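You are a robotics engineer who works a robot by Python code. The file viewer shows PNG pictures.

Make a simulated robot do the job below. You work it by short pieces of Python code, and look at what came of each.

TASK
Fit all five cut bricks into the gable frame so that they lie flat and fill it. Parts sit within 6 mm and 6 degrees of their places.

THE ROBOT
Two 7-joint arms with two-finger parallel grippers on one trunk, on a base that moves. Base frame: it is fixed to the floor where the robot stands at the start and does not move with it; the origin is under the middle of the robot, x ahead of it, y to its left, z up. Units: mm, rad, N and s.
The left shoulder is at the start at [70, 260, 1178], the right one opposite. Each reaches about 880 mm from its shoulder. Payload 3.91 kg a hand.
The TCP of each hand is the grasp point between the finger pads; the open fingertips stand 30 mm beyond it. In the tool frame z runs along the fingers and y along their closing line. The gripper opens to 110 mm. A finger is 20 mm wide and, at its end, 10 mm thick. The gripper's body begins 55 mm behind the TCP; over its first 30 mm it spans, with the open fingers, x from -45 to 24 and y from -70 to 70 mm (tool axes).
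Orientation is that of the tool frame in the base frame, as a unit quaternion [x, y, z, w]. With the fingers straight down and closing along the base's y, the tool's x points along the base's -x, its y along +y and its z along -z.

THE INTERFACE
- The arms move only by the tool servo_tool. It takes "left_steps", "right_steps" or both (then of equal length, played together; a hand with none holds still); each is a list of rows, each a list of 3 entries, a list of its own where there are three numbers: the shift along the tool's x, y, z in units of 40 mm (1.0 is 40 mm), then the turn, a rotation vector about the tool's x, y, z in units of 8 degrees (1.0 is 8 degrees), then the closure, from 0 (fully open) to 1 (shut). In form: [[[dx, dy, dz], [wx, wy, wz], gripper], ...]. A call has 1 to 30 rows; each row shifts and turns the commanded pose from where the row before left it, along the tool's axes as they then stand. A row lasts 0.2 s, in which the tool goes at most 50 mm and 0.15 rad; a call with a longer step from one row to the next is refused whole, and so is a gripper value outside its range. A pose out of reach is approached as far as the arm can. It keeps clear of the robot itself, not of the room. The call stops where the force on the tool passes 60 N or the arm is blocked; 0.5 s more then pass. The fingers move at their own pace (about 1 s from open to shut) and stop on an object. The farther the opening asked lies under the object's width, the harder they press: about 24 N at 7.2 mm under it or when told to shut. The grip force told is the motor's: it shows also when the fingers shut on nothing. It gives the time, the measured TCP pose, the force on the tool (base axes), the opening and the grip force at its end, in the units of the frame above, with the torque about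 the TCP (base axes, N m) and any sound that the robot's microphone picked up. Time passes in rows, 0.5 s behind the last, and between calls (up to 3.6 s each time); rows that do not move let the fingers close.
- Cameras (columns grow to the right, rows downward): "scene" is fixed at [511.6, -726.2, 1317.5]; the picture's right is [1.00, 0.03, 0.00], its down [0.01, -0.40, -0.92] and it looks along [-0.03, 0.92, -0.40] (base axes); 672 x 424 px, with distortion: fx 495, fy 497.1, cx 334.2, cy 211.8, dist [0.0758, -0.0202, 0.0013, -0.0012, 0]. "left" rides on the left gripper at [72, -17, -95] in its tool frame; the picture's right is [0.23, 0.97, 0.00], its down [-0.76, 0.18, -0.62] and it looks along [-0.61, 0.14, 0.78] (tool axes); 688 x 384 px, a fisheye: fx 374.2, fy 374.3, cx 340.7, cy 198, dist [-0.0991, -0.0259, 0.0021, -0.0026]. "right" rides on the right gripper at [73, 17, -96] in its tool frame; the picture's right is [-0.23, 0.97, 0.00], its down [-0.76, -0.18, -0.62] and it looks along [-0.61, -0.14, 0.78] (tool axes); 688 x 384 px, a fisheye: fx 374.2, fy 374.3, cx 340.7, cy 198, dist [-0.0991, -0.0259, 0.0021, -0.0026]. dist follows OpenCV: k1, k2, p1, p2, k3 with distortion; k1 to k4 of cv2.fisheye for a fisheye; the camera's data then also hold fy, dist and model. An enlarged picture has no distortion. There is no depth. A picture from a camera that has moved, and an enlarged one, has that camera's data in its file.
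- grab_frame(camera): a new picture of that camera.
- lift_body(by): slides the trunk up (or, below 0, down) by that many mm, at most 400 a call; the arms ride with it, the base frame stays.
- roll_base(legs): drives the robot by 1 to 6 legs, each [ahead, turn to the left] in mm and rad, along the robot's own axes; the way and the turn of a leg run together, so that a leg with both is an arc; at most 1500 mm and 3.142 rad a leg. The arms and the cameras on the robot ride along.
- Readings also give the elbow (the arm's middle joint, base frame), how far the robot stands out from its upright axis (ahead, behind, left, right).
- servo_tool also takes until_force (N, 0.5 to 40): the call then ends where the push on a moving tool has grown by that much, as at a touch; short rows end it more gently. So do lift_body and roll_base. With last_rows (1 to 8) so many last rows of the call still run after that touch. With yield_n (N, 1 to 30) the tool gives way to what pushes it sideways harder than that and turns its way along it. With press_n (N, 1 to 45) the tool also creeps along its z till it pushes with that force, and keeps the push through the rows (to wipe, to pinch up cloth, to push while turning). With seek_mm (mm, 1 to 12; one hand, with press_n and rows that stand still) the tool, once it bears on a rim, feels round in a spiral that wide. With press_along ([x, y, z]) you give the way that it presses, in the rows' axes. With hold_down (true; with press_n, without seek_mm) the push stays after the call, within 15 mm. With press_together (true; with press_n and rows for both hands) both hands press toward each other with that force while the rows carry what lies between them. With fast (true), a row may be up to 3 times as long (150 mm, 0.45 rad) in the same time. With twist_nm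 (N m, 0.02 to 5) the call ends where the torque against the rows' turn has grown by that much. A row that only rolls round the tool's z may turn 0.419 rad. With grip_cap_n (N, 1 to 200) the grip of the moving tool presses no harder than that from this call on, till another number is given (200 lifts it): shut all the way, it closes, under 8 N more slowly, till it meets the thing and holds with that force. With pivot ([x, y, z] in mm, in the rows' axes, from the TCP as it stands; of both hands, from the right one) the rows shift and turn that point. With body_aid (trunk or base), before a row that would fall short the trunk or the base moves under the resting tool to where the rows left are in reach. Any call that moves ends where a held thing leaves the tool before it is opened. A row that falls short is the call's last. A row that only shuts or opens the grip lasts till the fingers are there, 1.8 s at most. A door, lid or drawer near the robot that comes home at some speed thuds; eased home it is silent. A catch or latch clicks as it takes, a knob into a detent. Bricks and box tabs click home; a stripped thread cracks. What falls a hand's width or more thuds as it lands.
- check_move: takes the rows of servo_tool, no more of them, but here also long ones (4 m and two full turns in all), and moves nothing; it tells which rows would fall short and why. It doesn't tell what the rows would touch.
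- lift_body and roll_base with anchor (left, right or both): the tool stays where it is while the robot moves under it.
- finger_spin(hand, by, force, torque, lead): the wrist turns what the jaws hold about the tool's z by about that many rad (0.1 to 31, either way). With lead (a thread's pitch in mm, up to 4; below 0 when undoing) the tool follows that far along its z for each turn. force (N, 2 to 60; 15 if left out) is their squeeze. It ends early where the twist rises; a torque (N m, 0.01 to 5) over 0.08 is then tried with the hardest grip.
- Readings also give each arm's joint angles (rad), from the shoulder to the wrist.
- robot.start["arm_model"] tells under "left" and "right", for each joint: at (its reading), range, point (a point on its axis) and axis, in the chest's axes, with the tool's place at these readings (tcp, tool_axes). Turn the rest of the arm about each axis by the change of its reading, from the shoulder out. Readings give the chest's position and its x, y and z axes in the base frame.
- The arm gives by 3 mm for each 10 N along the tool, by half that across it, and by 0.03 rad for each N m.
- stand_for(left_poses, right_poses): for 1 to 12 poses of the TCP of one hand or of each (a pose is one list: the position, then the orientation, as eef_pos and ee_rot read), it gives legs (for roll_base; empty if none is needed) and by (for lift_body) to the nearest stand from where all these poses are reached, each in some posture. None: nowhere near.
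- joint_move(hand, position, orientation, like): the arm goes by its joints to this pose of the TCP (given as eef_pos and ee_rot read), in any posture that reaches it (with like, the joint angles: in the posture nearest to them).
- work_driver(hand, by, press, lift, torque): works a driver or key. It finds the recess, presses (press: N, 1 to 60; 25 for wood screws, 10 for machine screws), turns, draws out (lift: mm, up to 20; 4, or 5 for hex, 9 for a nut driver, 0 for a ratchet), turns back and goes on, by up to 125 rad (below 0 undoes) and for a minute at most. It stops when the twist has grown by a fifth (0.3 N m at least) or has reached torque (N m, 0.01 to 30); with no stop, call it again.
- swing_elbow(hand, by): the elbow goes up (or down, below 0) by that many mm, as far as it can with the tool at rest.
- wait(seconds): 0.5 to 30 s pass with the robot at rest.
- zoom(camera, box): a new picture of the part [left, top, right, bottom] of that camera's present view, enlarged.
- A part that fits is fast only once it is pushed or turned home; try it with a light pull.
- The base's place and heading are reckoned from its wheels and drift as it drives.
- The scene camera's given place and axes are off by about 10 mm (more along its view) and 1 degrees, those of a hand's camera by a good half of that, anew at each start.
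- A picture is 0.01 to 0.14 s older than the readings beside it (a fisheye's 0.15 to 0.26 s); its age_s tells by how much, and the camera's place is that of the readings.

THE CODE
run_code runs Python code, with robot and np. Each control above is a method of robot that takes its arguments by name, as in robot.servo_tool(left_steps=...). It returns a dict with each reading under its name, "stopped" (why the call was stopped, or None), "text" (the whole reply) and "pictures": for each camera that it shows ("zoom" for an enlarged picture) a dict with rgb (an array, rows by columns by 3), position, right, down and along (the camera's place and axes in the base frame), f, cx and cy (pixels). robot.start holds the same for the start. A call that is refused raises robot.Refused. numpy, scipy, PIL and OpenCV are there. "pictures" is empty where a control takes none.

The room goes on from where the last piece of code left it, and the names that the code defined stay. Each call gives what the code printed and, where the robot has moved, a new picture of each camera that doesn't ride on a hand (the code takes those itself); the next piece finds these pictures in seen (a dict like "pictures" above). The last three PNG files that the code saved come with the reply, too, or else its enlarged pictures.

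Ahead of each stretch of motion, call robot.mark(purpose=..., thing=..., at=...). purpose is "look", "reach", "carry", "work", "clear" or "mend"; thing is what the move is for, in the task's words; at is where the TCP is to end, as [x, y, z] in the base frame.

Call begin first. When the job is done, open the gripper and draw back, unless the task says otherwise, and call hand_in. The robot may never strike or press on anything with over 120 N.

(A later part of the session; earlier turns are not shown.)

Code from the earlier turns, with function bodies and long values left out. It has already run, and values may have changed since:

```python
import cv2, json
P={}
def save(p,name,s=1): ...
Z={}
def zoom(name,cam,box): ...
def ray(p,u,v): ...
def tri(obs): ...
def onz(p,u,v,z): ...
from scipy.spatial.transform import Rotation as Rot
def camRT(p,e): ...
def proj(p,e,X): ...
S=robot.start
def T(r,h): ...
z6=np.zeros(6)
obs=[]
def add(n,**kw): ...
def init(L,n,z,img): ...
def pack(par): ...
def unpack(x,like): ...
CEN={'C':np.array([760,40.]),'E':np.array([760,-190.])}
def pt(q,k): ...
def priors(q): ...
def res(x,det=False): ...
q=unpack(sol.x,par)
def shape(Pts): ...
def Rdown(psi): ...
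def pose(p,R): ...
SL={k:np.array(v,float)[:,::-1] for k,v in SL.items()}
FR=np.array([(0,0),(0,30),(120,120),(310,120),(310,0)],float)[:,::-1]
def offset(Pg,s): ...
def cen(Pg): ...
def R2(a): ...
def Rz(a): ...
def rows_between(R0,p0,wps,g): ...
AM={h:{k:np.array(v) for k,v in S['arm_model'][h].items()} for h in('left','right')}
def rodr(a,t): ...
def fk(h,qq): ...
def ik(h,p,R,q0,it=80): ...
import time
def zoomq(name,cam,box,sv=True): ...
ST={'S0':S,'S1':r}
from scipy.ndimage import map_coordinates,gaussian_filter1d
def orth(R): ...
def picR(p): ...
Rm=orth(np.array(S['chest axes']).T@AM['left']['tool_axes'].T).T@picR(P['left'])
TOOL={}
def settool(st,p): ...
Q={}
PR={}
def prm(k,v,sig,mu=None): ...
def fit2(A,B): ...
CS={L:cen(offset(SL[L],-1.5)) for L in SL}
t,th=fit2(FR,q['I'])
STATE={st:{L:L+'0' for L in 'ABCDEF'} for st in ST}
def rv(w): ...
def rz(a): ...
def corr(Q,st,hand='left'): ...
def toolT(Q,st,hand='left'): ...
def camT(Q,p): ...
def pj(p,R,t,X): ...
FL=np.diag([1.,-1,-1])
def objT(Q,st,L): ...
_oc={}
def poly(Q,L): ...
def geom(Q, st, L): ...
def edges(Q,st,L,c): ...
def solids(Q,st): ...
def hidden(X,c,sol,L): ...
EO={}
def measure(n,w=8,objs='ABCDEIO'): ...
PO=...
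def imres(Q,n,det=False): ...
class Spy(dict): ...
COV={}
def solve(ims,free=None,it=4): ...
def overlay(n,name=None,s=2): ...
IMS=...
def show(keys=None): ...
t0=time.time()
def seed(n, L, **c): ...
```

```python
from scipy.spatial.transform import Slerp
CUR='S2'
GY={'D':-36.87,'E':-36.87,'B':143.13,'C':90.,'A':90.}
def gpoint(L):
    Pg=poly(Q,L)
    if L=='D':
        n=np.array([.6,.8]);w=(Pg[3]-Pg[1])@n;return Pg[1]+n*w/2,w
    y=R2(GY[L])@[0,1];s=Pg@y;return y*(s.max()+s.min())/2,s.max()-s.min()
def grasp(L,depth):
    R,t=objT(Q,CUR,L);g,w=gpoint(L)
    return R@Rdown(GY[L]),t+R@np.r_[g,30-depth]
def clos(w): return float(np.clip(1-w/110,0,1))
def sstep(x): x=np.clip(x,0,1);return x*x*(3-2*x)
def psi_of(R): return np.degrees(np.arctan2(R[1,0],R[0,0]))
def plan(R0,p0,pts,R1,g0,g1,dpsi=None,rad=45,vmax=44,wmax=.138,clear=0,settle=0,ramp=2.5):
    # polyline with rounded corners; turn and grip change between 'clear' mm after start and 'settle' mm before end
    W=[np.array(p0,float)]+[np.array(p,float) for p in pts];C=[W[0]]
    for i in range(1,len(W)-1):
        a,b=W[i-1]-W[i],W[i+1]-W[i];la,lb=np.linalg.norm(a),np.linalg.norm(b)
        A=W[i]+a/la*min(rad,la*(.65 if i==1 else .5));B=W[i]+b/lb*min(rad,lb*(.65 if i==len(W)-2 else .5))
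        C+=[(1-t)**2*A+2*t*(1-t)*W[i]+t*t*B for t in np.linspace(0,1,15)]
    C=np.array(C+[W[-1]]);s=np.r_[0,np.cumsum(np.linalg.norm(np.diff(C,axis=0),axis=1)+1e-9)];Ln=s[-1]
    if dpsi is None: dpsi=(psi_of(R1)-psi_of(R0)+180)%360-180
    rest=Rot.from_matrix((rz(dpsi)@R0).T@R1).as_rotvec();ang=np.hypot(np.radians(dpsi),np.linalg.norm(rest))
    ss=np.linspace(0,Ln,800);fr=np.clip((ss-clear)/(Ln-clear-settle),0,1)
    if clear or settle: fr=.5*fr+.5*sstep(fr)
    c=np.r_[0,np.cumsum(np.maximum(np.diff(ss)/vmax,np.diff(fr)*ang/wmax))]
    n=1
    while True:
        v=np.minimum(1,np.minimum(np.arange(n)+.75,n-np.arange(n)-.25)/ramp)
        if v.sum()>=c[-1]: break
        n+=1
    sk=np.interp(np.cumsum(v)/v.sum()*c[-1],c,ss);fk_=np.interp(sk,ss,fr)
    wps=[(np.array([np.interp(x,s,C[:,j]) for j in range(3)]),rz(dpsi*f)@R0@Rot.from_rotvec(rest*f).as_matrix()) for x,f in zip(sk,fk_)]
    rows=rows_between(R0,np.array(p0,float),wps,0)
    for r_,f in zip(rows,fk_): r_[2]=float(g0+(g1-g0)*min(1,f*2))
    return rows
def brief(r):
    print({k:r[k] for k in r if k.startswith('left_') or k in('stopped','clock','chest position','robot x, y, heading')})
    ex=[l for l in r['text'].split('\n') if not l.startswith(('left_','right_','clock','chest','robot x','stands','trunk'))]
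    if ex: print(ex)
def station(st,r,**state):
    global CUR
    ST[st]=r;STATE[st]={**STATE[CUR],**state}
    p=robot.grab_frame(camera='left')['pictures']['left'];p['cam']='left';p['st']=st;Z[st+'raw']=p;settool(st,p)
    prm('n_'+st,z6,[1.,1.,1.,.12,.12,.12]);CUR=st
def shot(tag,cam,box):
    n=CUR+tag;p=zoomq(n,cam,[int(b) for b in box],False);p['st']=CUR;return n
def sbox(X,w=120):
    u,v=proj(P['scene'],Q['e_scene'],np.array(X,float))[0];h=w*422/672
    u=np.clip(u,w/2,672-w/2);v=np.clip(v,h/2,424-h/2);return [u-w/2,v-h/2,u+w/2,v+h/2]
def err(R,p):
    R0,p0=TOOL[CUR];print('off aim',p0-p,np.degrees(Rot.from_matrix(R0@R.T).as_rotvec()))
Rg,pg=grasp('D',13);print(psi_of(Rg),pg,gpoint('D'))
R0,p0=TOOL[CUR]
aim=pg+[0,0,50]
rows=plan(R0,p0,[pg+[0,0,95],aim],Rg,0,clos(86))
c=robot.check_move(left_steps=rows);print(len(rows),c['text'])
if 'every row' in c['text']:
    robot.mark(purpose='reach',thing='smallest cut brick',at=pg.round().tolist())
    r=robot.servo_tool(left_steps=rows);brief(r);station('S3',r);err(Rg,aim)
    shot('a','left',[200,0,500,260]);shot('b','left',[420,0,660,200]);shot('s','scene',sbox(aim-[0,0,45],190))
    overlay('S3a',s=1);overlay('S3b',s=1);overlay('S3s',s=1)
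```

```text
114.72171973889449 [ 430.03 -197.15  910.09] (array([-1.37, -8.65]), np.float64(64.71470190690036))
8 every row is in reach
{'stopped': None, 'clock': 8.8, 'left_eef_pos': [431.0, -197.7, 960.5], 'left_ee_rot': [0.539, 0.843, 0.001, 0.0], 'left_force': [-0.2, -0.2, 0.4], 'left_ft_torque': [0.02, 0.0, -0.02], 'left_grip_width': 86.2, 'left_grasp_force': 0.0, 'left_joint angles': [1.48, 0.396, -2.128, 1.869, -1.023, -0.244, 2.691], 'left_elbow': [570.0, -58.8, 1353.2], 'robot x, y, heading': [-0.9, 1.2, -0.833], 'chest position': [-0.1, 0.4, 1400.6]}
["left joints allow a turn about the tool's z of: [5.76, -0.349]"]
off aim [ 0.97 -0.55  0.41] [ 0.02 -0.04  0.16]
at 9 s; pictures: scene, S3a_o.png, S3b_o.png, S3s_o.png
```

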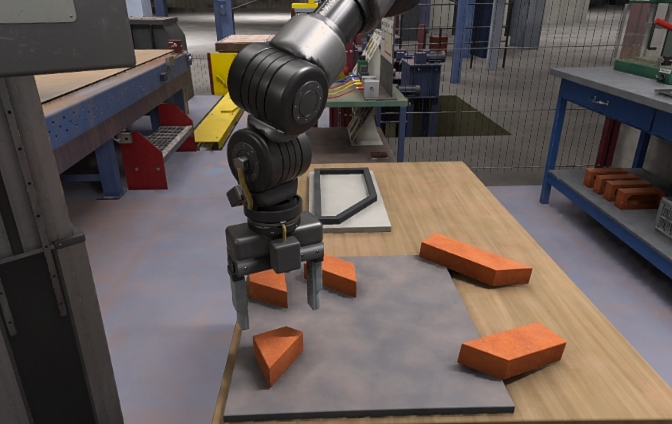

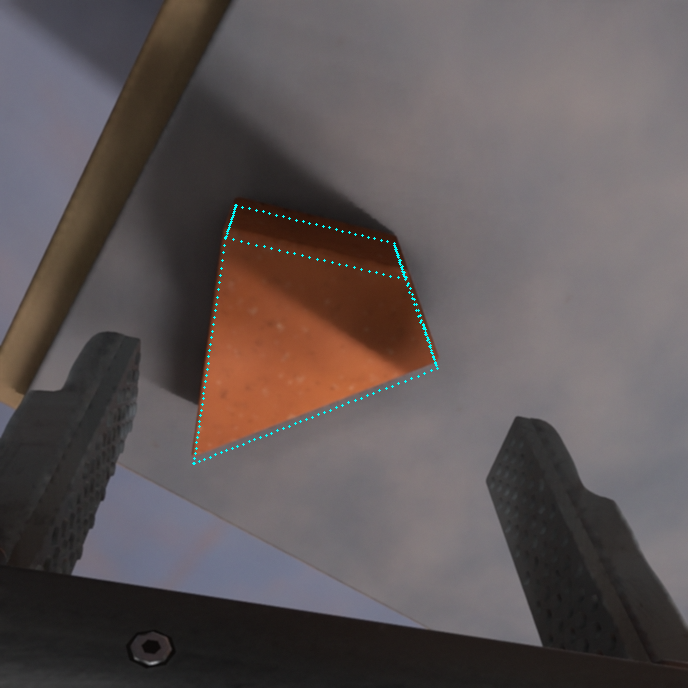

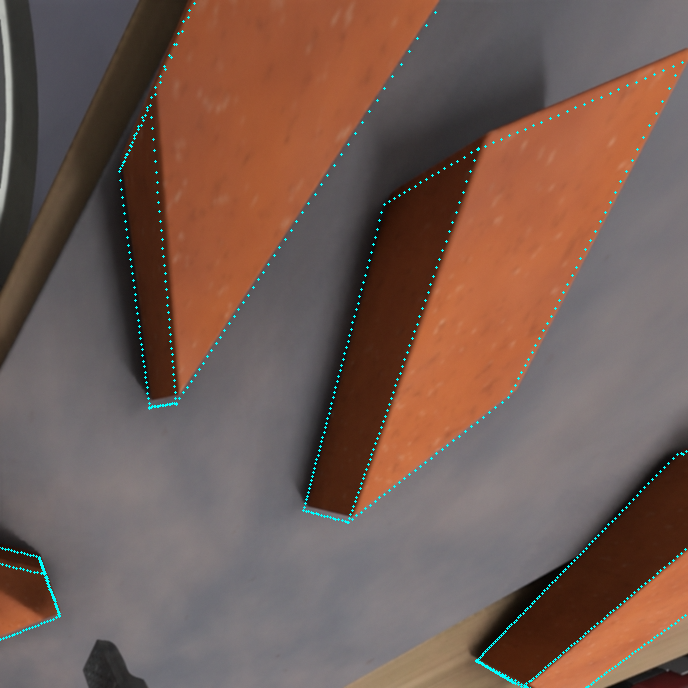

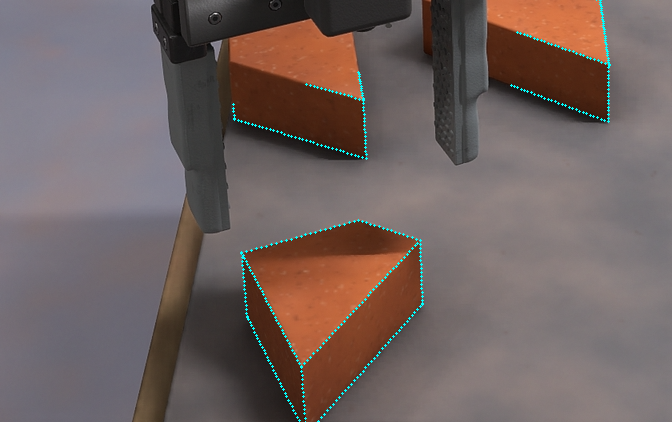

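```python
def fingers(n):
    p=Z[n];R,c=camT(Q,p);Rt,tt=toolT(Q,p['st']);f=Q['fw'];w=ST[p['st']]['left_grip_width']/2+f[1]
    return {(sx,sy):pj(p,R,c,tt+Rt@[sx*f[0],sy*w,f[2]]).round(1).tolist() for sy in(-1,1) for sx in(1,-1)}
def rms(ims): print({n:(len(r),float(np.sqrt(np.mean(r**2)).round(2))) for n in ims for r in [imres(Q,n,True)] if len(r)})
PO+=[('S3a','left',1,-1,np.array([141,338.]),1.5),('S3a','left',-1,-1,np.array([138,421.]),2),('S3a','left',1,1,np.array([518,416.]),1.5),('S3a','left',-1,1,np.array([485,481.]),1.5)]
PO=[o for o in PO if not(o[0] in('sRf','sLf') and o[3]==-1)]
IMS+=['S3a','S3b']
measure('S3a',12);print(solve(IMS))
for w in(8,4):
    for n in('S3a','S3b'): measure(n,w)
    print(solve(IMS))
show([k for k in Q if k[0]!='o' or k=='odo']);rms(IMS)
shot('f','scene',[218,275,338,350]);print(fingers('S3f'));save(Z['S3f'],'S3f.png',2)
```

```text
(448, 0.43982725655394084, 0.011160714285714286)
(484, 0.43853748088024813, 0.01652892561983471)
(486, 0.43206929684887607, 0.01646090534979424)
e_scene [-16.759, 9.293, -14.806, 0.144, 2.107, 1.235] +- [1.61, 0.87, 1.53, 0.02, 0.13, 0.07]
e_left [-4.299, 0.683, -14.816, -0.01, 0.232, 0.518] +- [0.35, 0.53, 0.75, 0.1, 0.1, 0.09]
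e_right [2.147, 3.741, 1.756, 0.448, 0.502, -0.737] +- [0.24, 0.5, 0.77, 0.07, 0.07, 0.07]
odo [-1.302, -1.089, -1.232] +- [1.02, 1.41, 0.14]
n_S0 [0.235, -0.628, -0.775, -0.018, -0.013, -0.012] +- [0.83, 0.98, 0.47, 0.09, 0.1, 0.11]
n_S1 [-0.216, -0.045, -0.064, -0.142, -0.083, -0.032] +- [0.9, 1.01, 0.69, 0.14, 0.14, 0.11]
n_S2 [-0.53, 1.521, -1.816, 0.024, -0.306, -0.034] +- [0.88, 0.92, 0.45, 0.1, 0.1, 0.11]
zt [852.457] +- [30.0]
zb [861.677] +- [0.93]
zp [863.573] +- [0.94]
zf [876.859] +- [0.92]
h [30.742] +- [0.11]
s [1.267] +- [0.08]
sf [0.282] +- [0.16]
wf [15.48] +- [0.08]
rb [0.28] +- [0.11]
sc [1.0] +- [0.0]
fw [9.709, 0.846, 30.082] +- [0.1, 0.2, 0.69]
A0 [390.095, -6.323, 9.093] +- [0.99, 0.97, 0.15]
B0 [501.349, 0.164, -179.012] +- [0.99, 0.95, 0.16]
C0 [750.153, 48.526, 51.813, 888.931, 0.042, 5.107] +- [1.22, 1.22, 0.16, 0.92, 0.1, 0.08]
D0 [424.012, -202.134, 151.433] +- [0.85, 0.85, 0.16]
E0 [748.91, -199.58, 64.543, 888.608, -0.401, 6.763] +- [1.06, 1.09, 0.15, 0.93, 0.13, 0.09]
F0 [479.919, 242.419, 1.404] +- [1.39, 1.29, 0.15]
n_S3 [0.432, -0.518, -0.855, 0.09, 0.048, 0.033] +- [0.82, 0.83, 0.49, 0.09, 0.09, 0.1]
{'zf': (28, 0.33), 'zAB': (28, 0.6), 'zC': (18, 0.61), 'zD': (18, 0.73), 'zE': (18, 0.89), 'rD': (18, 0.45), 'rA': (30, 0.57), 'rF': (32, 0.25), 'rfa': (4, 0.86), 'rfb': (26, 0.57), 'lF1': (8, 0.33), 'lF3': (18, 0.24), 'lC': (52, 0.32), 'lCE': (10, 0.25), 'lfa': (10, 4.05), 'lfb': (4, 4.39), 'sRf': (4, 1.12), 'sLf': (2, 1.71), 'l1F': (18, 0.18), 'l2E': (14, 0.41), 'l2C': (28, 0.57), 'l2D': (12, 0.52), 's2f': (26, 1.33), 'S3a': (22, 2.08), 'S3b': (38, 0.73)}
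{(1, -1): [157.1, 260.4], (-1, -1): [182.1, 307.0], (1, 1): [507.8, 164.7], (-1, 1): [539.9, 206.5]}
at 9 s; pictures: S3f.png
```

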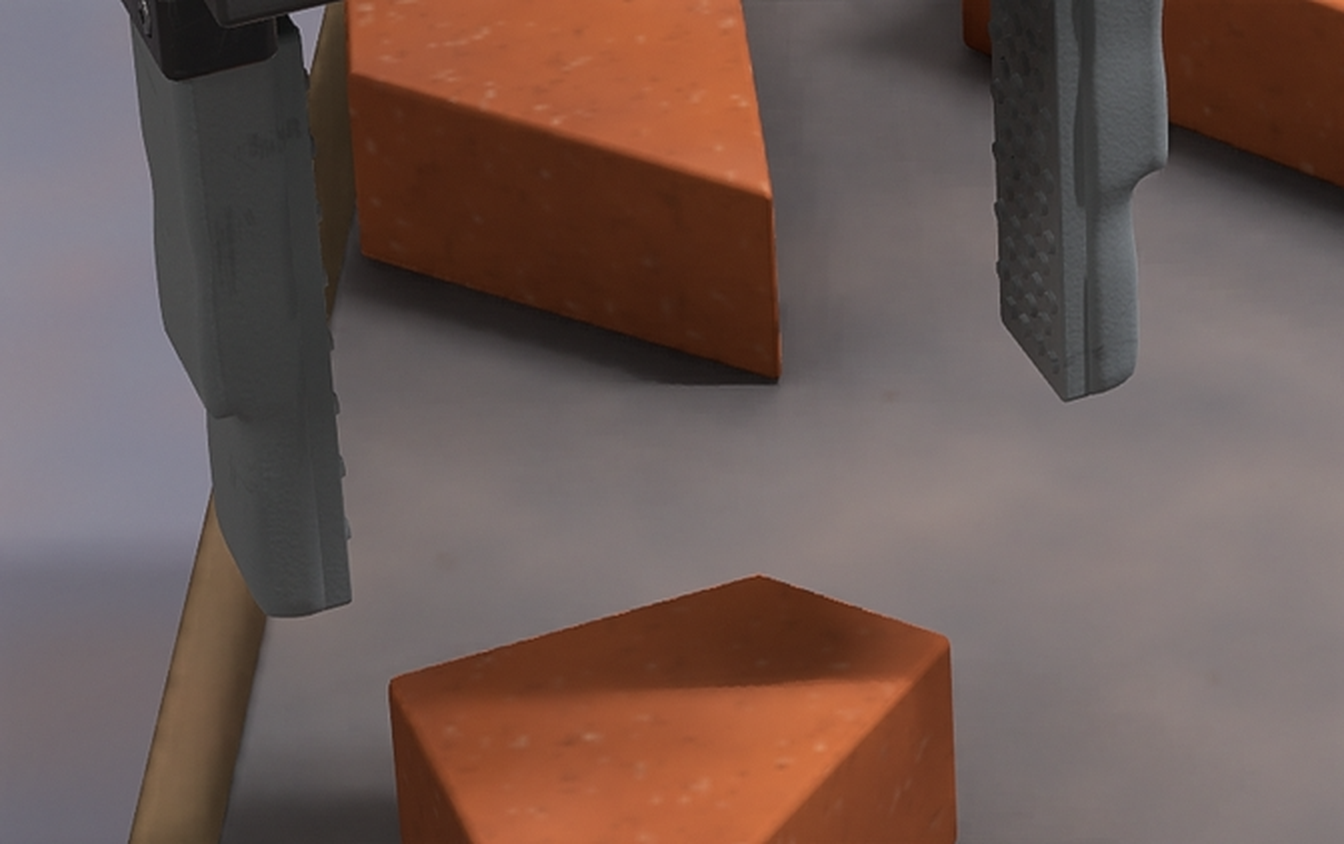

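```python
for n in('lfa','lfb'): print(n,imres(Q,n,True)[-4:])
print(imres(Q,'S3a',True)[-8:])
a=shot('fa','left',[150,80,270,220]);b=shot('fb','left',[430,130,550,270])
c_=shot('fc','left',[190,80,310,220]);d_=shot('fd','left',[390,120,510,260])
print(fingers(c_),fingers(d_))
save(np.hstack([Z[c_]['rgb'],Z[d_]['rgb']]),'f3.png')
save(np.vstack([P['left']['rgb'],Z['S3raw']['rgb']]),'raws.png',1.5)
```

```text
lfa [-9.1  -1.8  -8.73 -1.05]
lfb [-5.91 -2.94 -5.58 -1.57]
[ 5.73  2.75  3.11 -5.04  1.33  0.51  3.67 -0.06]
{(1, -1): [369.8, 168.0], (-1, -1): [356.1, 350.4], (1, 1): [1273.1, 351.7], (-1, 1): [1198.7, 507.9]} {(1, -1): [-597.5, -32.9], (-1, -1): [-611.2, 150.0], (1, 1): [308.6, 151.4], (-1, 1): [234.0, 308.1]}
at 9 s; pictures: f3.png, raws.png
```

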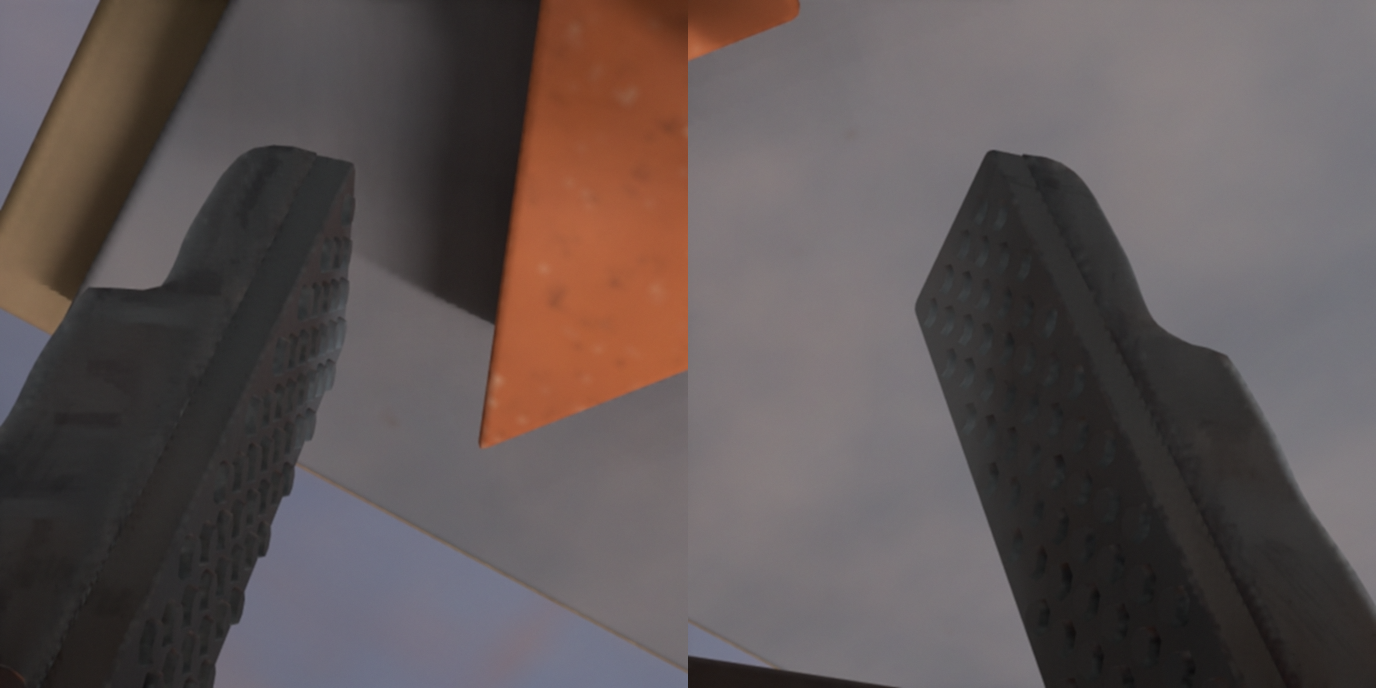

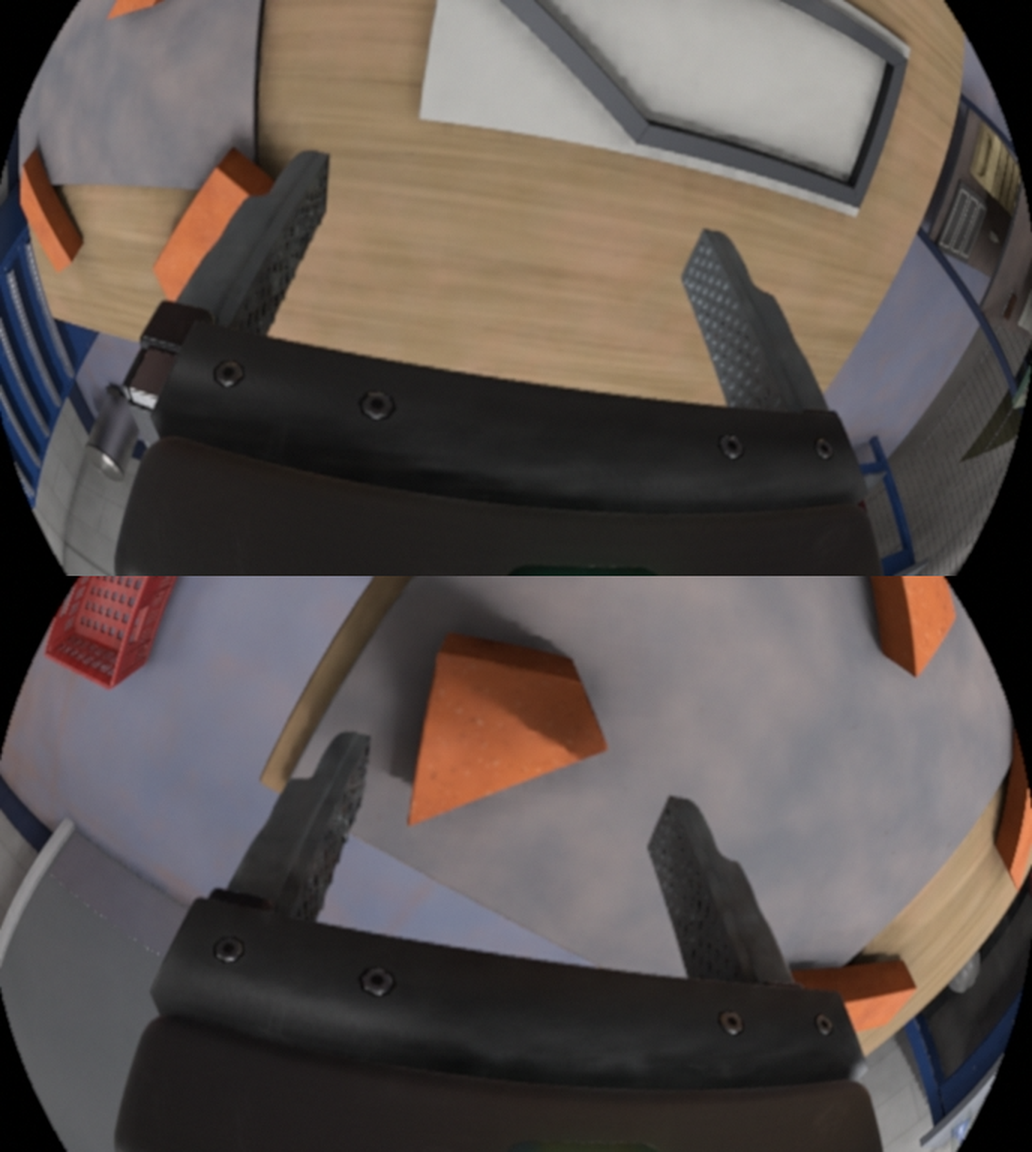

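```python
for st,ns in (('S0',['lF3','lfa']),('S1',['l1F']),('S2',['l2','l2E']),('S3',['S3raw','S3a','S3fc'])):
    R,t=TOOL[st];r=ST[st]
    Rf,pf,_,_=fk('left',np.array(r['left_joint angles']));Rc=orth(np.array(r['chest axes']).T);pf=Rc@pf+r['chest position']
    for n in ns: print(st,n,R.T@(Z[n]['position']-t),R.T@(Z[n]['position']-pf),np.degrees(Rot.from_matrix(Rc@Rf@R.T).as_rotvec()),np.degrees(Rot.from_matrix(T(r,'left')[0]@R.T).as_rotvec()))
print(TOOL['S3'][0].T@(Z['S3a']['position']-aim))
r=robot.grab_frame(camera='left');print(r['text'])
```

```text
S0 lF3 [ 70.3  -14.32 -95.8 ] [ 70.55 -16.19 -96.13] [ 0.01 -0.01 -0.  ] [ 0.01 -0.    0.01]
S0 lfa [ 70.3  -14.32 -95.8 ] [ 70.55 -16.19 -96.13] [ 0.01 -0.01 -0.  ] [ 0.01 -0.    0.01]
S1 l1F [ 70.3  -14.28 -95.71] [ 69.77 -15.01 -94.3 ] [ 0.02 -0.05 -0.04] [-0.01  0.   -0.01]
S2 l2 [ 71.49 -16.33 -94.91] [ 70.52 -15.36 -96.44] [ 0.07  0.09 -0.18] [ 0.15  0.03 -0.08]
S2 l2E [ 71.49 -16.33 -94.91] [ 70.52 -15.36 -96.44] [ 0.07  0.09 -0.18] [ 0.15  0.03 -0.08]
S3 S3raw [ 71.24 -16.37 -97.21] [ 70.42 -15.34 -96.33] [ 0.14  0.03 -0.1 ] [ 0.07 -0.02 -0.07]
S3 S3a [ 71.24 -16.37 -97.21] [ 70.42 -15.34 -96.33] [ 0.14  0.03 -0.1 ] [ 0.07 -0.02 -0.07]
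S3 S3fc [ 71.24 -16.37 -97.21] [ 70.42 -15.34 -96.33] [ 0.14  0.03 -0.1 ] [ 0.07 -0.02 -0.07]
[ 70.34 -15.72 -97.62]
taken
at 9 s; pictures: none, as the robot has not moved
```

```python
MOUNT=np.array([70.6,-15.4,-96.2])
def settool(st,p): R=picR(p)@Rm.T;TOOL[st]=(R,np.array(p['position'])-R@MOUNT)
settool('S0',Z['lF3']);settool('S1',Z['l1F']);settool('S2',Z['l2E']);settool('S3',Z['S3a'])
PO=[o for o in PO if o[0]!='S3a']
PO+=[('S3fc','left',1,-1,np.array([355,163.]),2),('S3fd','left',1,1,np.array([302,149.]),2),('S3fd','left',-1,1,np.array([227,307.]),2),
('S3f','left',-1,-1,np.array([175.7,300.7]),1.5),('S3f','left',1,1,np.array([500.3,159.5]),1.5),('S3f','left',-1,1,np.array([532,201.]),1.5)]
IMS+=['S3fc','S3fd','S3f']
for w in(5,4):
    print(solve(IMS))
    for n in IMS: measure(n,w)
print(solve(IMS))
show([k for k in Q if k[0]!='o' or k=='odo']);rms(IMS)
Rg,pg=grasp('D',13);Rt,tt=toolT(Q,CUR);print(pg-tt,np.degrees(Rot.from_matrix(Rg@Rt.T).as_rotvec()))
```

```text
(490, 0.39164683834840147, 0.012244897959183673)
(502, 0.40766800105694684, 0.013944223107569721)
(514, 0.4056492029113966, 0.009727626459143969)
e_scene [-16.52, 9.502, -14.416, 0.136, 2.09, 1.219] +- [1.5, 0.83, 1.5, 0.02, 0.12, 0.06]
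e_left [-4.065, 0.876, -14.049, 0.066, 0.254, 0.464] +- [0.28, 0.51, 0.67, 0.1, 0.09, 0.08]
e_right [2.1, 3.671, 2.167, 0.447, 0.522, -0.76] +- [0.23, 0.49, 0.72, 0.07, 0.07, 0.07]
odo [-1.399, -1.135, -1.229] +- [1.0, 1.36, 0.14]
n_S0 [-0.099, -0.831, -0.643, -0.014, -0.068, -0.049] +- [0.82, 0.97, 0.41, 0.09, 0.1, 0.1]
n_S1 [-0.468, -0.261, 0.055, -0.137, -0.118, -0.069] +- [0.89, 1.0, 0.67, 0.14, 0.14, 0.11]
n_S2 [0.245, 1.316, -0.938, 0.028, -0.097, -0.003] +- [0.87, 0.89, 0.42, 0.09, 0.1, 0.1]
zt [852.457] +- [30.0]
zb [861.369] +- [0.89]
zp [863.204] +- [0.9]
zf [876.477] +- [0.88]
h [30.72] +- [0.1]
s [1.246] +- [0.08]
sf [0.262] +- [0.16]
wf [15.487] +- [0.08]
rb [0.307] +- [0.1]
sc [0.999] +- [0.0]
fw [9.635, 0.669, 30.079] +- [0.08, 0.14, 0.69]
A0 [390.096, -6.393, 9.115] +- [0.96, 0.95, 0.14]
B0 [501.362, 0.168, -179.0] +- [0.95, 0.94, 0.15]
C0 [750.074, 48.694, 51.818, 888.588, 0.052, 5.121] +- [1.16, 1.18, 0.14, 0.88, 0.1, 0.08]
D0 [424.129, -202.166, 151.472] +- [0.84, 0.84, 0.14]
E0 [748.987, -199.427, 64.621, 888.357, -0.361, 6.86] +- [1.02, 1.05, 0.14, 0.89, 0.13, 0.09]
F0 [479.819, 242.406, 1.422] +- [1.31, 1.27, 0.13]
n_S3 [0.092, -0.425, -0.773, 0.095, 0.006, 0.021] +- [0.82, 0.82, 0.45, 0.09, 0.08, 0.1]
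{'zf': (28, 0.34), 'zAB': (28, 0.61), 'zC': (18, 0.57), 'zD': (18, 0.68), 'zE': (18, 0.84), 'rD': (18, 0.46), 'rA': (28, 0.43), 'rF': (32, 0.24), 'rfa': (4, 0.76), 'rfb': (26, 0.53), 'lF1': (8, 0.32), 'lF3': (18, 0.25), 'lC': (52, 0.32), 'lCE': (10, 0.26), 'lfa': (10, 0.23), 'lfb': (4, 0.45), 'sRf': (4, 0.84), 'sLf': (2, 2.09), 'l1F': (18, 0.19), 'l2E': (14, 0.42), 'l2C': (28, 0.54), 'l2D': (12, 0.53), 's2f': (26, 0.56), 'S3a': (14, 0.54), 'S3b': (38, 0.73), 'S3fc': (6, 0.41), 'S3fd': (4, 0.21), 'S3f': (28, 0.59)}
[ -0.46   2.76 -51.65] [-0.12  0.04 -0.3 ]
at 9 s; pictures: none, as the robot has not moved
```

```python
ZR=lambda g:[[0,0,0],[0,0,0],g]
rows=plan(Rt,tt,[pg],Rg,clos(86),clos(86),vmax=30)+[ZR(1.0)]
r=robot.servo_tool(left_steps=rows);brief(r)
def inhand(L,key,sig=(3,3,2,1.5,1,1)):
    R,t=objT(Q,CUR,L);Rt,tt=toolT(Q,CUR);Rr=(Rt@FL).T@R;tr=(Rt@FL).T@(t-tt)
    yaw=psi_of(Rr);w=np.degrees(Rot.from_matrix(Rr@rz(yaw).T).as_rotvec())
    prm(key,[tr[0],tr[1],yaw+w[2],tr[2],w[0],w[1]],np.array(sig));STATE[CUR][L]=key
station('S4',r);inhand('D','Dh4');print(Q['Dh4'],TOOL['S4'][1]-TOOL['S3'][1])
ns=[shot('a','left',[220,30,480,270]),shot('s','scene',sbox(pg-[0,0,20],130))]
for w in(12,6,4):
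    for n in ns: measure(n,w)
    print(solve(ns,['Dh4','n_S4']))
show(['Dh4','n_S4']);rms(ns);print(objT(Q,CUR,'D')[1])
for n in ns: overlay(n,s=1.5)
```

```text
{'stopped': None, 'clock': 11.1, 'left_eef_pos': [429.5, -193.7, 907.6], 'left_ee_rot': [0.542, 0.84, 0.001, 0.0], 'left_force': [-0.2, 0.6, -0.4], 'left_ft_torque': [0.02, 0.0, 0.03], 'left_grip_width': 65.0, 'left_grasp_force': 23.8, 'left_joint angles': [1.351, 0.394, -2.108, 1.754, -0.988, -0.307, 2.58], 'left_elbow': [565.2, -51.1, 1300.3], 'robot x, y, heading': [-0.9, 1.2, -0.833], 'chest position': [0.4, -0.0, 1396.0]}
["left joints allow a turn about the tool's z of: [5.76, -0.524]"]
[ -6.1    5.82  37.14 -15.18   0.1    0.11] [ -2.94   3.28 -54.21]
(22, 0.42468254974622605, 0.0)
(26, 0.5812239200781968, 0.0)
(26, 0.533668998116271, 0.0)
Dh4 [-5.939, 6.475, 37.192, -16.363, 0.258, -0.021] +- [0.25, 0.22, 0.15, 0.46, 0.19, 0.18]
n_S4 [0.665, 0.482, 0.786, 0.05, 0.023, 0.075] +- [0.32, 0.7, 0.64, 0.11, 0.12, 0.11]
{'S4a': (10, 1.12), 'S4s': (16, 0.45)}
[ 424.14 -201.79  891.69]
at 11 s; pictures: scene, S4a_o.png, S4s_o.png
```

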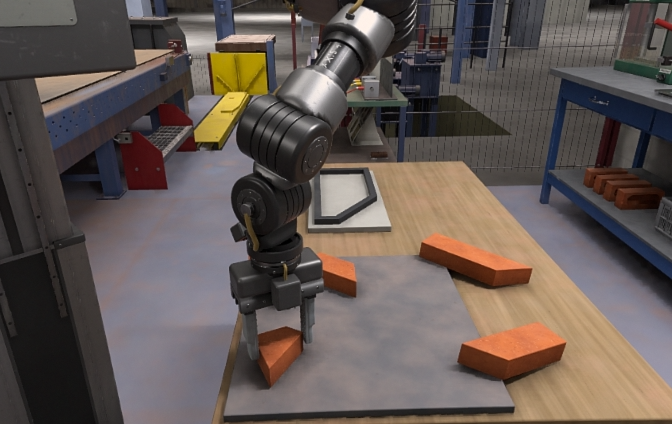

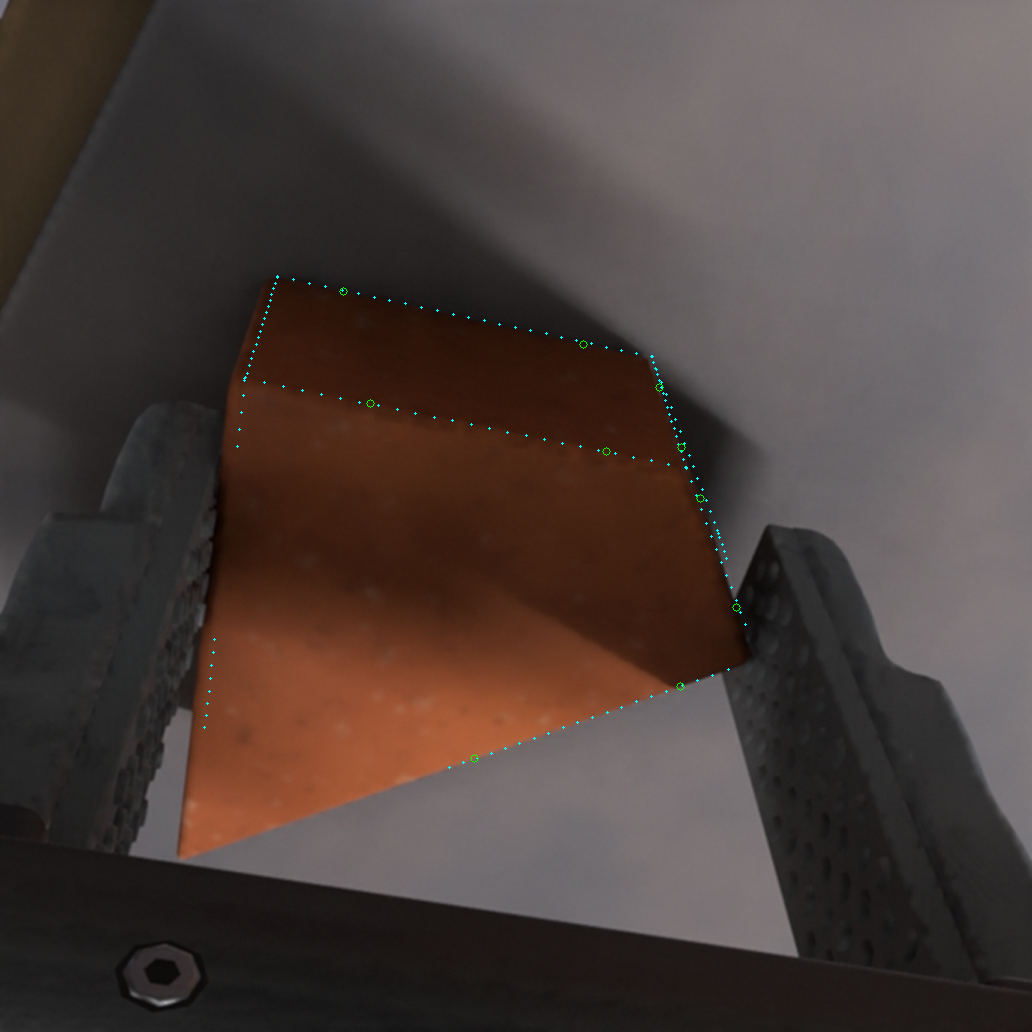

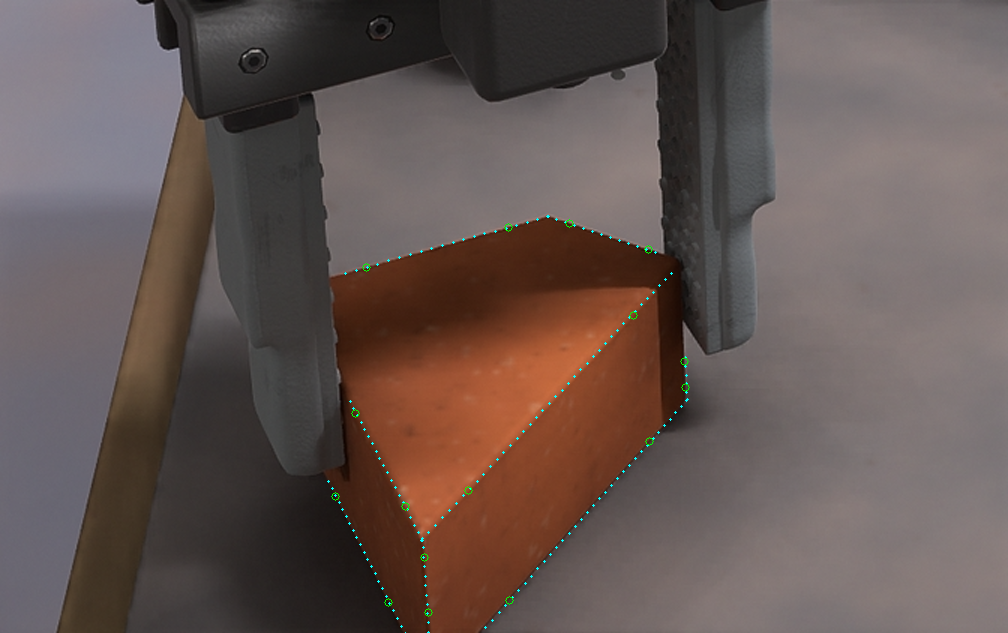

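```python
def hidden(X,c,sol,L):
    hid=np.zeros(len(X),bool);D=c-X
    for k,N,d in sol:
        own=k==L or (k=='F' and L in 'IO')
        dd=d+(-1.5 if own and k!='F' else -.3 if own else .3)
        num=dd-X@N.T;den=D@N.T
        with np.errstate(all='ignore'): tt=num/den
        t1=np.where(den>0,tt,np.inf).min(1);t0=np.where(den<0,tt,-np.inf).max(1)
        hid|=np.minimum(t1,1)>np.maximum(t0,0)
    return hid
EO['S4a']=[];seed('S4a','D',v0=(179/1.5,860/1.5),v1=(753/1.5,660/1.5),v3=(231/1.5,378/1.5))
print(solve(ns,['Dh4','n_S4']));show(['Dh4','n_S4']);print(imres(Q,'S4a',True))
PO+=[('S4s','left',-1,1,np.array([707/1.5,355/1.5]),1.5)]
IMS+=ns
print(solve(IMS))
for w in(7,4):
    for n in ns: measure(n,w)
    print(solve(IMS))
show([k for k in Q]);rms(IMS)
print([(e[0],e[1]) for e in EO['S4a']],imres(Q,'S4a',True))
im=overlay('S4a',name='',s=2);save((255*(im/255)**.6).astype(np.uint8),'o.png')
```

```text
(28, 0.3427672526551351, 0.0)
Dh4 [-5.533, 7.639, 37.263, -15.148, 0.243, -0.27] +- [0.24, 0.11, 0.12, 0.37, 0.19, 0.21]
n_S4 [1.913, 0.393, -0.31, -0.027, 0.005, 0.047] +- [0.19, 0.69, 0.63, 0.12, 0.12, 0.1]
[-0.8  -0.8   0.46  0.46  0.42  0.42  0.53  0.53  0.23  0.23 -0.23 -0.23]
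(544, 0.401845551884238, 0.011029411764705883)
(548, 0.4068939967963994, 0.012773722627737226)
(548, 0.40363405996774354, 0.012773722627737226)
e_scene [-18.199, 9.558, -14.312, 0.134, 2.168, 1.247] +- [1.37, 0.76, 1.36, 0.02, 0.11, 0.06]
e_left [-4.074, 0.941, -13.8, 0.115, 0.258, 0.461] +- [0.28, 0.48, 0.61, 0.09, 0.09, 0.08]
e_right [2.082, 3.613, 2.291, 0.446, 0.528, -0.76] +- [0.23, 0.46, 0.67, 0.07, 0.07, 0.07]
odo [-1.96, -0.554, -1.309] +- [0.84, 1.27, 0.13]
n_S0 [-0.171, -0.874, -0.523, -0.01, -0.107, -0.055] +- [0.8, 0.93, 0.4, 0.08, 0.1, 0.1]
n_S1 [-0.481, -0.298, 0.164, -0.133, -0.144, -0.076] +- [0.88, 0.97, 0.66, 0.14, 0.14, 0.11]
n_S2 [-0.678, 1.033, -0.864, 0.021, -0.13, -0.077] +- [0.72, 0.79, 0.41, 0.09, 0.1, 0.1]
zt [852.457] +- [30.0]
zb [861.355] +- [0.81]
zp [863.153] +- [0.83]
zf [876.422] +- [0.81]
h [30.701] +- [0.1]
s [1.234] +- [0.08]
sf [0.258] +- [0.16]
wf [15.487] +- [0.07]
rb [0.335] +- [0.1]
sc [0.999] +- [0.0]
fw [9.618, 0.631, 30.156] +- [0.08, 0.13, 0.63]
oA [-0.025, -0.049, 0.012, -0.061] +- [0.12, 0.13, 0.11, 0.12]
oB [0.057, -0.057, 0.091, -0.045] +- [0.12, 0.11, 0.12, 0.13]
oC [0.075, 0.004, 0.077, 0.003] +- [0.13, 0.12, 0.13, 0.13]
oD [0.053, -0.038, 0.067, 0.006] +- [0.12, 0.11, 0.11, 0.12]
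oE [-0.069, 0.001, -0.055, -0.04] +- [0.12, 0.12, 0.13, 0.12]
oF [0.058, -0.047, 0.002, 0.029, -0.036] +- [0.14, 0.11, 0.12, 0.14, 0.14]
A0 [389.533, -6.392, 9.034] +- [0.78, 0.87, 0.13]
B0 [500.793, 0.026, -179.088] +- [0.78, 0.86, 0.14]
C0 [749.545, 48.233, 51.74, 888.544, 0.062, 5.125] +- [1.03, 1.1, 0.14, 0.81, 0.1, 0.08]
D0 [423.294, -202.156, 151.391] +- [0.65, 0.73, 0.13]
E0 [748.09, -199.869, 64.545, 888.334, -0.335, 6.867] +- [0.88, 0.95, 0.13, 0.82, 0.13, 0.09]
F0 [479.6, 242.27, 1.34] +- [1.16, 1.2, 0.13]
n_S3 [-0.783, -0.43, -0.688, 0.087, -0.013, -0.056] +- [0.64, 0.71, 0.41, 0.09, 0.08, 0.09]
n_S4 [1.333, 0.095, -0.509, 0.035, 0.045, 0.118] +- [0.64, 0.79, 0.66, 0.11, 0.11, 0.11]
Dh4 [-5.273, 7.813, 37.087, -14.816, 0.159, 0.004] +- [0.19, 0.15, 0.14, 0.66, 0.18, 0.17]
{'zf': (28, 0.34), 'zAB': (28, 0.61), 'zC': (18, 0.57), 'zD': (18, 0.69), 'zE': (18, 0.84), 'rD': (18, 0.47), 'rA': (28, 0.43), 'rF': (32, 0.24), 'rfa': (4, 0.81), 'rfb': (26, 0.54), 'lF1': (8, 0.32), 'lF3': (18, 0.25), 'lC': (52, 0.32), 'lCE': (10, 0.25), 'lfa': (10, 0.23), 'lfb': (4, 0.32), 'sRf': (4, 0.88), 'sLf': (2, 2.29), 'l1F': (18, 0.19), 'l2E': (14, 0.42), 'l2C': (28, 0.54), 'l2D': (12, 0.54), 's2f': (26, 0.6), 'S3a': (14, 0.45), 'S3b': (38, 0.73), 'S3fc': (6, 0.42), 'S3fd': (4, 0.26), 'S3f': (28, 0.58), 'S4a': (16, 1.17), 'S4s': (18, 0.52)}
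[('D', 0), ('D', 2), ('D', 3), ('D', 5), ('D', 6), ('D', 9), ('D', 10), ('D', 11)] [-0.09  0.12  1.09  0.01  0.06  0.63  0.16  0.57 -1.6  -1.18 -0.49 -0.2   3.84  0.71  0.45  0.5 ]
at 11 s; pictures: o.png
```

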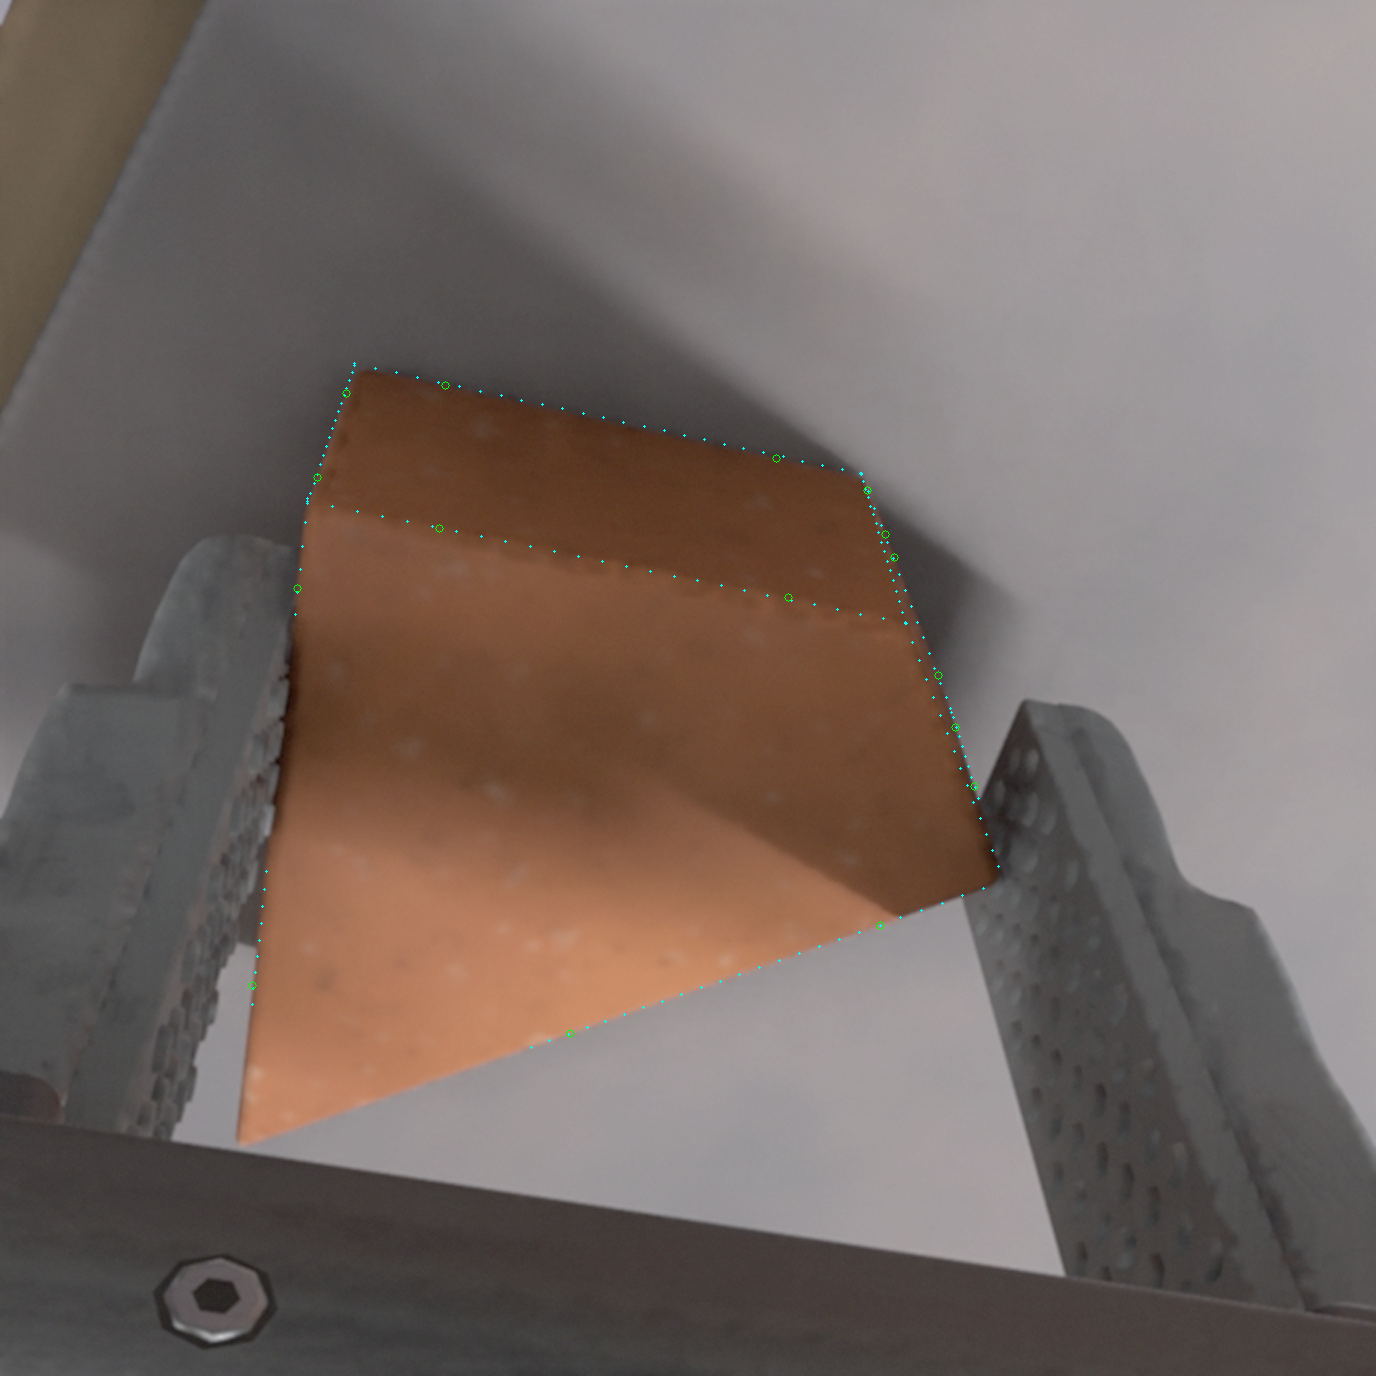

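```python
def place(L,du=0,dv=0,lift=0,dyaw=0):
    RF,tF=objT(Q,CUR,'F');Rb=RF@rz(dyaw);tb=tF+RF@np.r_[CS[L]*Q['sc']+[dv,du],0];tb[2]=Q['zp'][0]+Q['h'][0]+lift
    R,t=objT(Q,CUR,L);Rt,tt=toolT(Q,CUR);D=Rb@R.T
    return D@Rt,tb+D@(tt-t)
CMD=[Rg,aim+(pg-tt)]
print('S3',toolT(Q,'S3')[1]-aim,'S4',toolT(Q,'S4')[1]-CMD[1])
def run(rows,check=True,**kw):
    if check:
        c=robot.check_move(left_steps=rows)
        if 'every row' not in c['text']: raise RuntimeError(c['text'])
    r=robot.servo_tool(left_steps=rows,**kw);print(len(rows),'rows');brief(r)
    for d,w,g in rows:
        CMD[1]=CMD[1]+CMD[0]@np.array(d)*40;CMD[0]=CMD[0]@rv(np.array(w)*8.)
    return r
def track():
    Rt,tt=toolT(Q,CUR);print('true-cmd',tt-CMD[1],np.degrees(Rot.from_matrix(Rt@CMD[0].T).as_rotvec()),'read-cmd',TOOL[CUR][1]-CMD[1])
Rt,tt=toolT(Q,CUR)
Rp,pp=place('D',3,1,27)
rows=plan(Rt,tt,[tt+[0,0,70],pp+[0,0,42],pp],Rp,1,1,clear=25,settle=15)
robot.mark(purpose='carry',thing='smallest cut brick',at=place('D')[1].round().tolist())
r=run(rows)
def reheld(L,key,sig=(1,1,1,1,1,1)):
    prm(key,Q[STATE[CUR][L]].copy(),np.array(sig,float));STATE[CUR][L]=key
station('S5',r);reheld('D','Dh5')
ns=[shot('a','left',[220,30,480,270]),shot('b','left',[90,0,480,270]),shot('s','scene',sbox(pp-[0,-40,30],120))]
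def ov(n,s=1.5,gam=.7):
    im=overlay(n,name='',s=s);save((255*(im/255)**gam).astype(np.uint8),n+'_o.png')
for n in ns: ov(n)
```

```text
S3 [-0.96 -0.8   0.73] S4 [-1.33  0.25 -1.65]
22 rows
{'stopped': None, 'clock': 16.0, 'left_eef_pos': [504.9, 273.3, 931.0], 'left_ee_rot': [0.952, -0.307, -0.001, 0.003], 'left_force': [0.4, 0.1, -2.6], 'left_ft_torque': [0.0, 0.0, -0.02], 'left_grip_width': 65.0, 'left_grasp_force': 23.9, 'left_joint angles': [1.063, 1.716, -2.176, 2.053, -0.49, -0.353, -1.269], 'left_elbow': [494.6, 404.1, 1397.9], 'robot x, y, heading': [-0.8, 1.2, -0.833], 'chest position': [0.9, -0.0, 1396.5]}
["left joints allow a turn about the tool's z of: [1.745, -4.189]"]
at 16 s; pictures: scene, S5a_o.png, S5b_o.png, S5s_o.png
```

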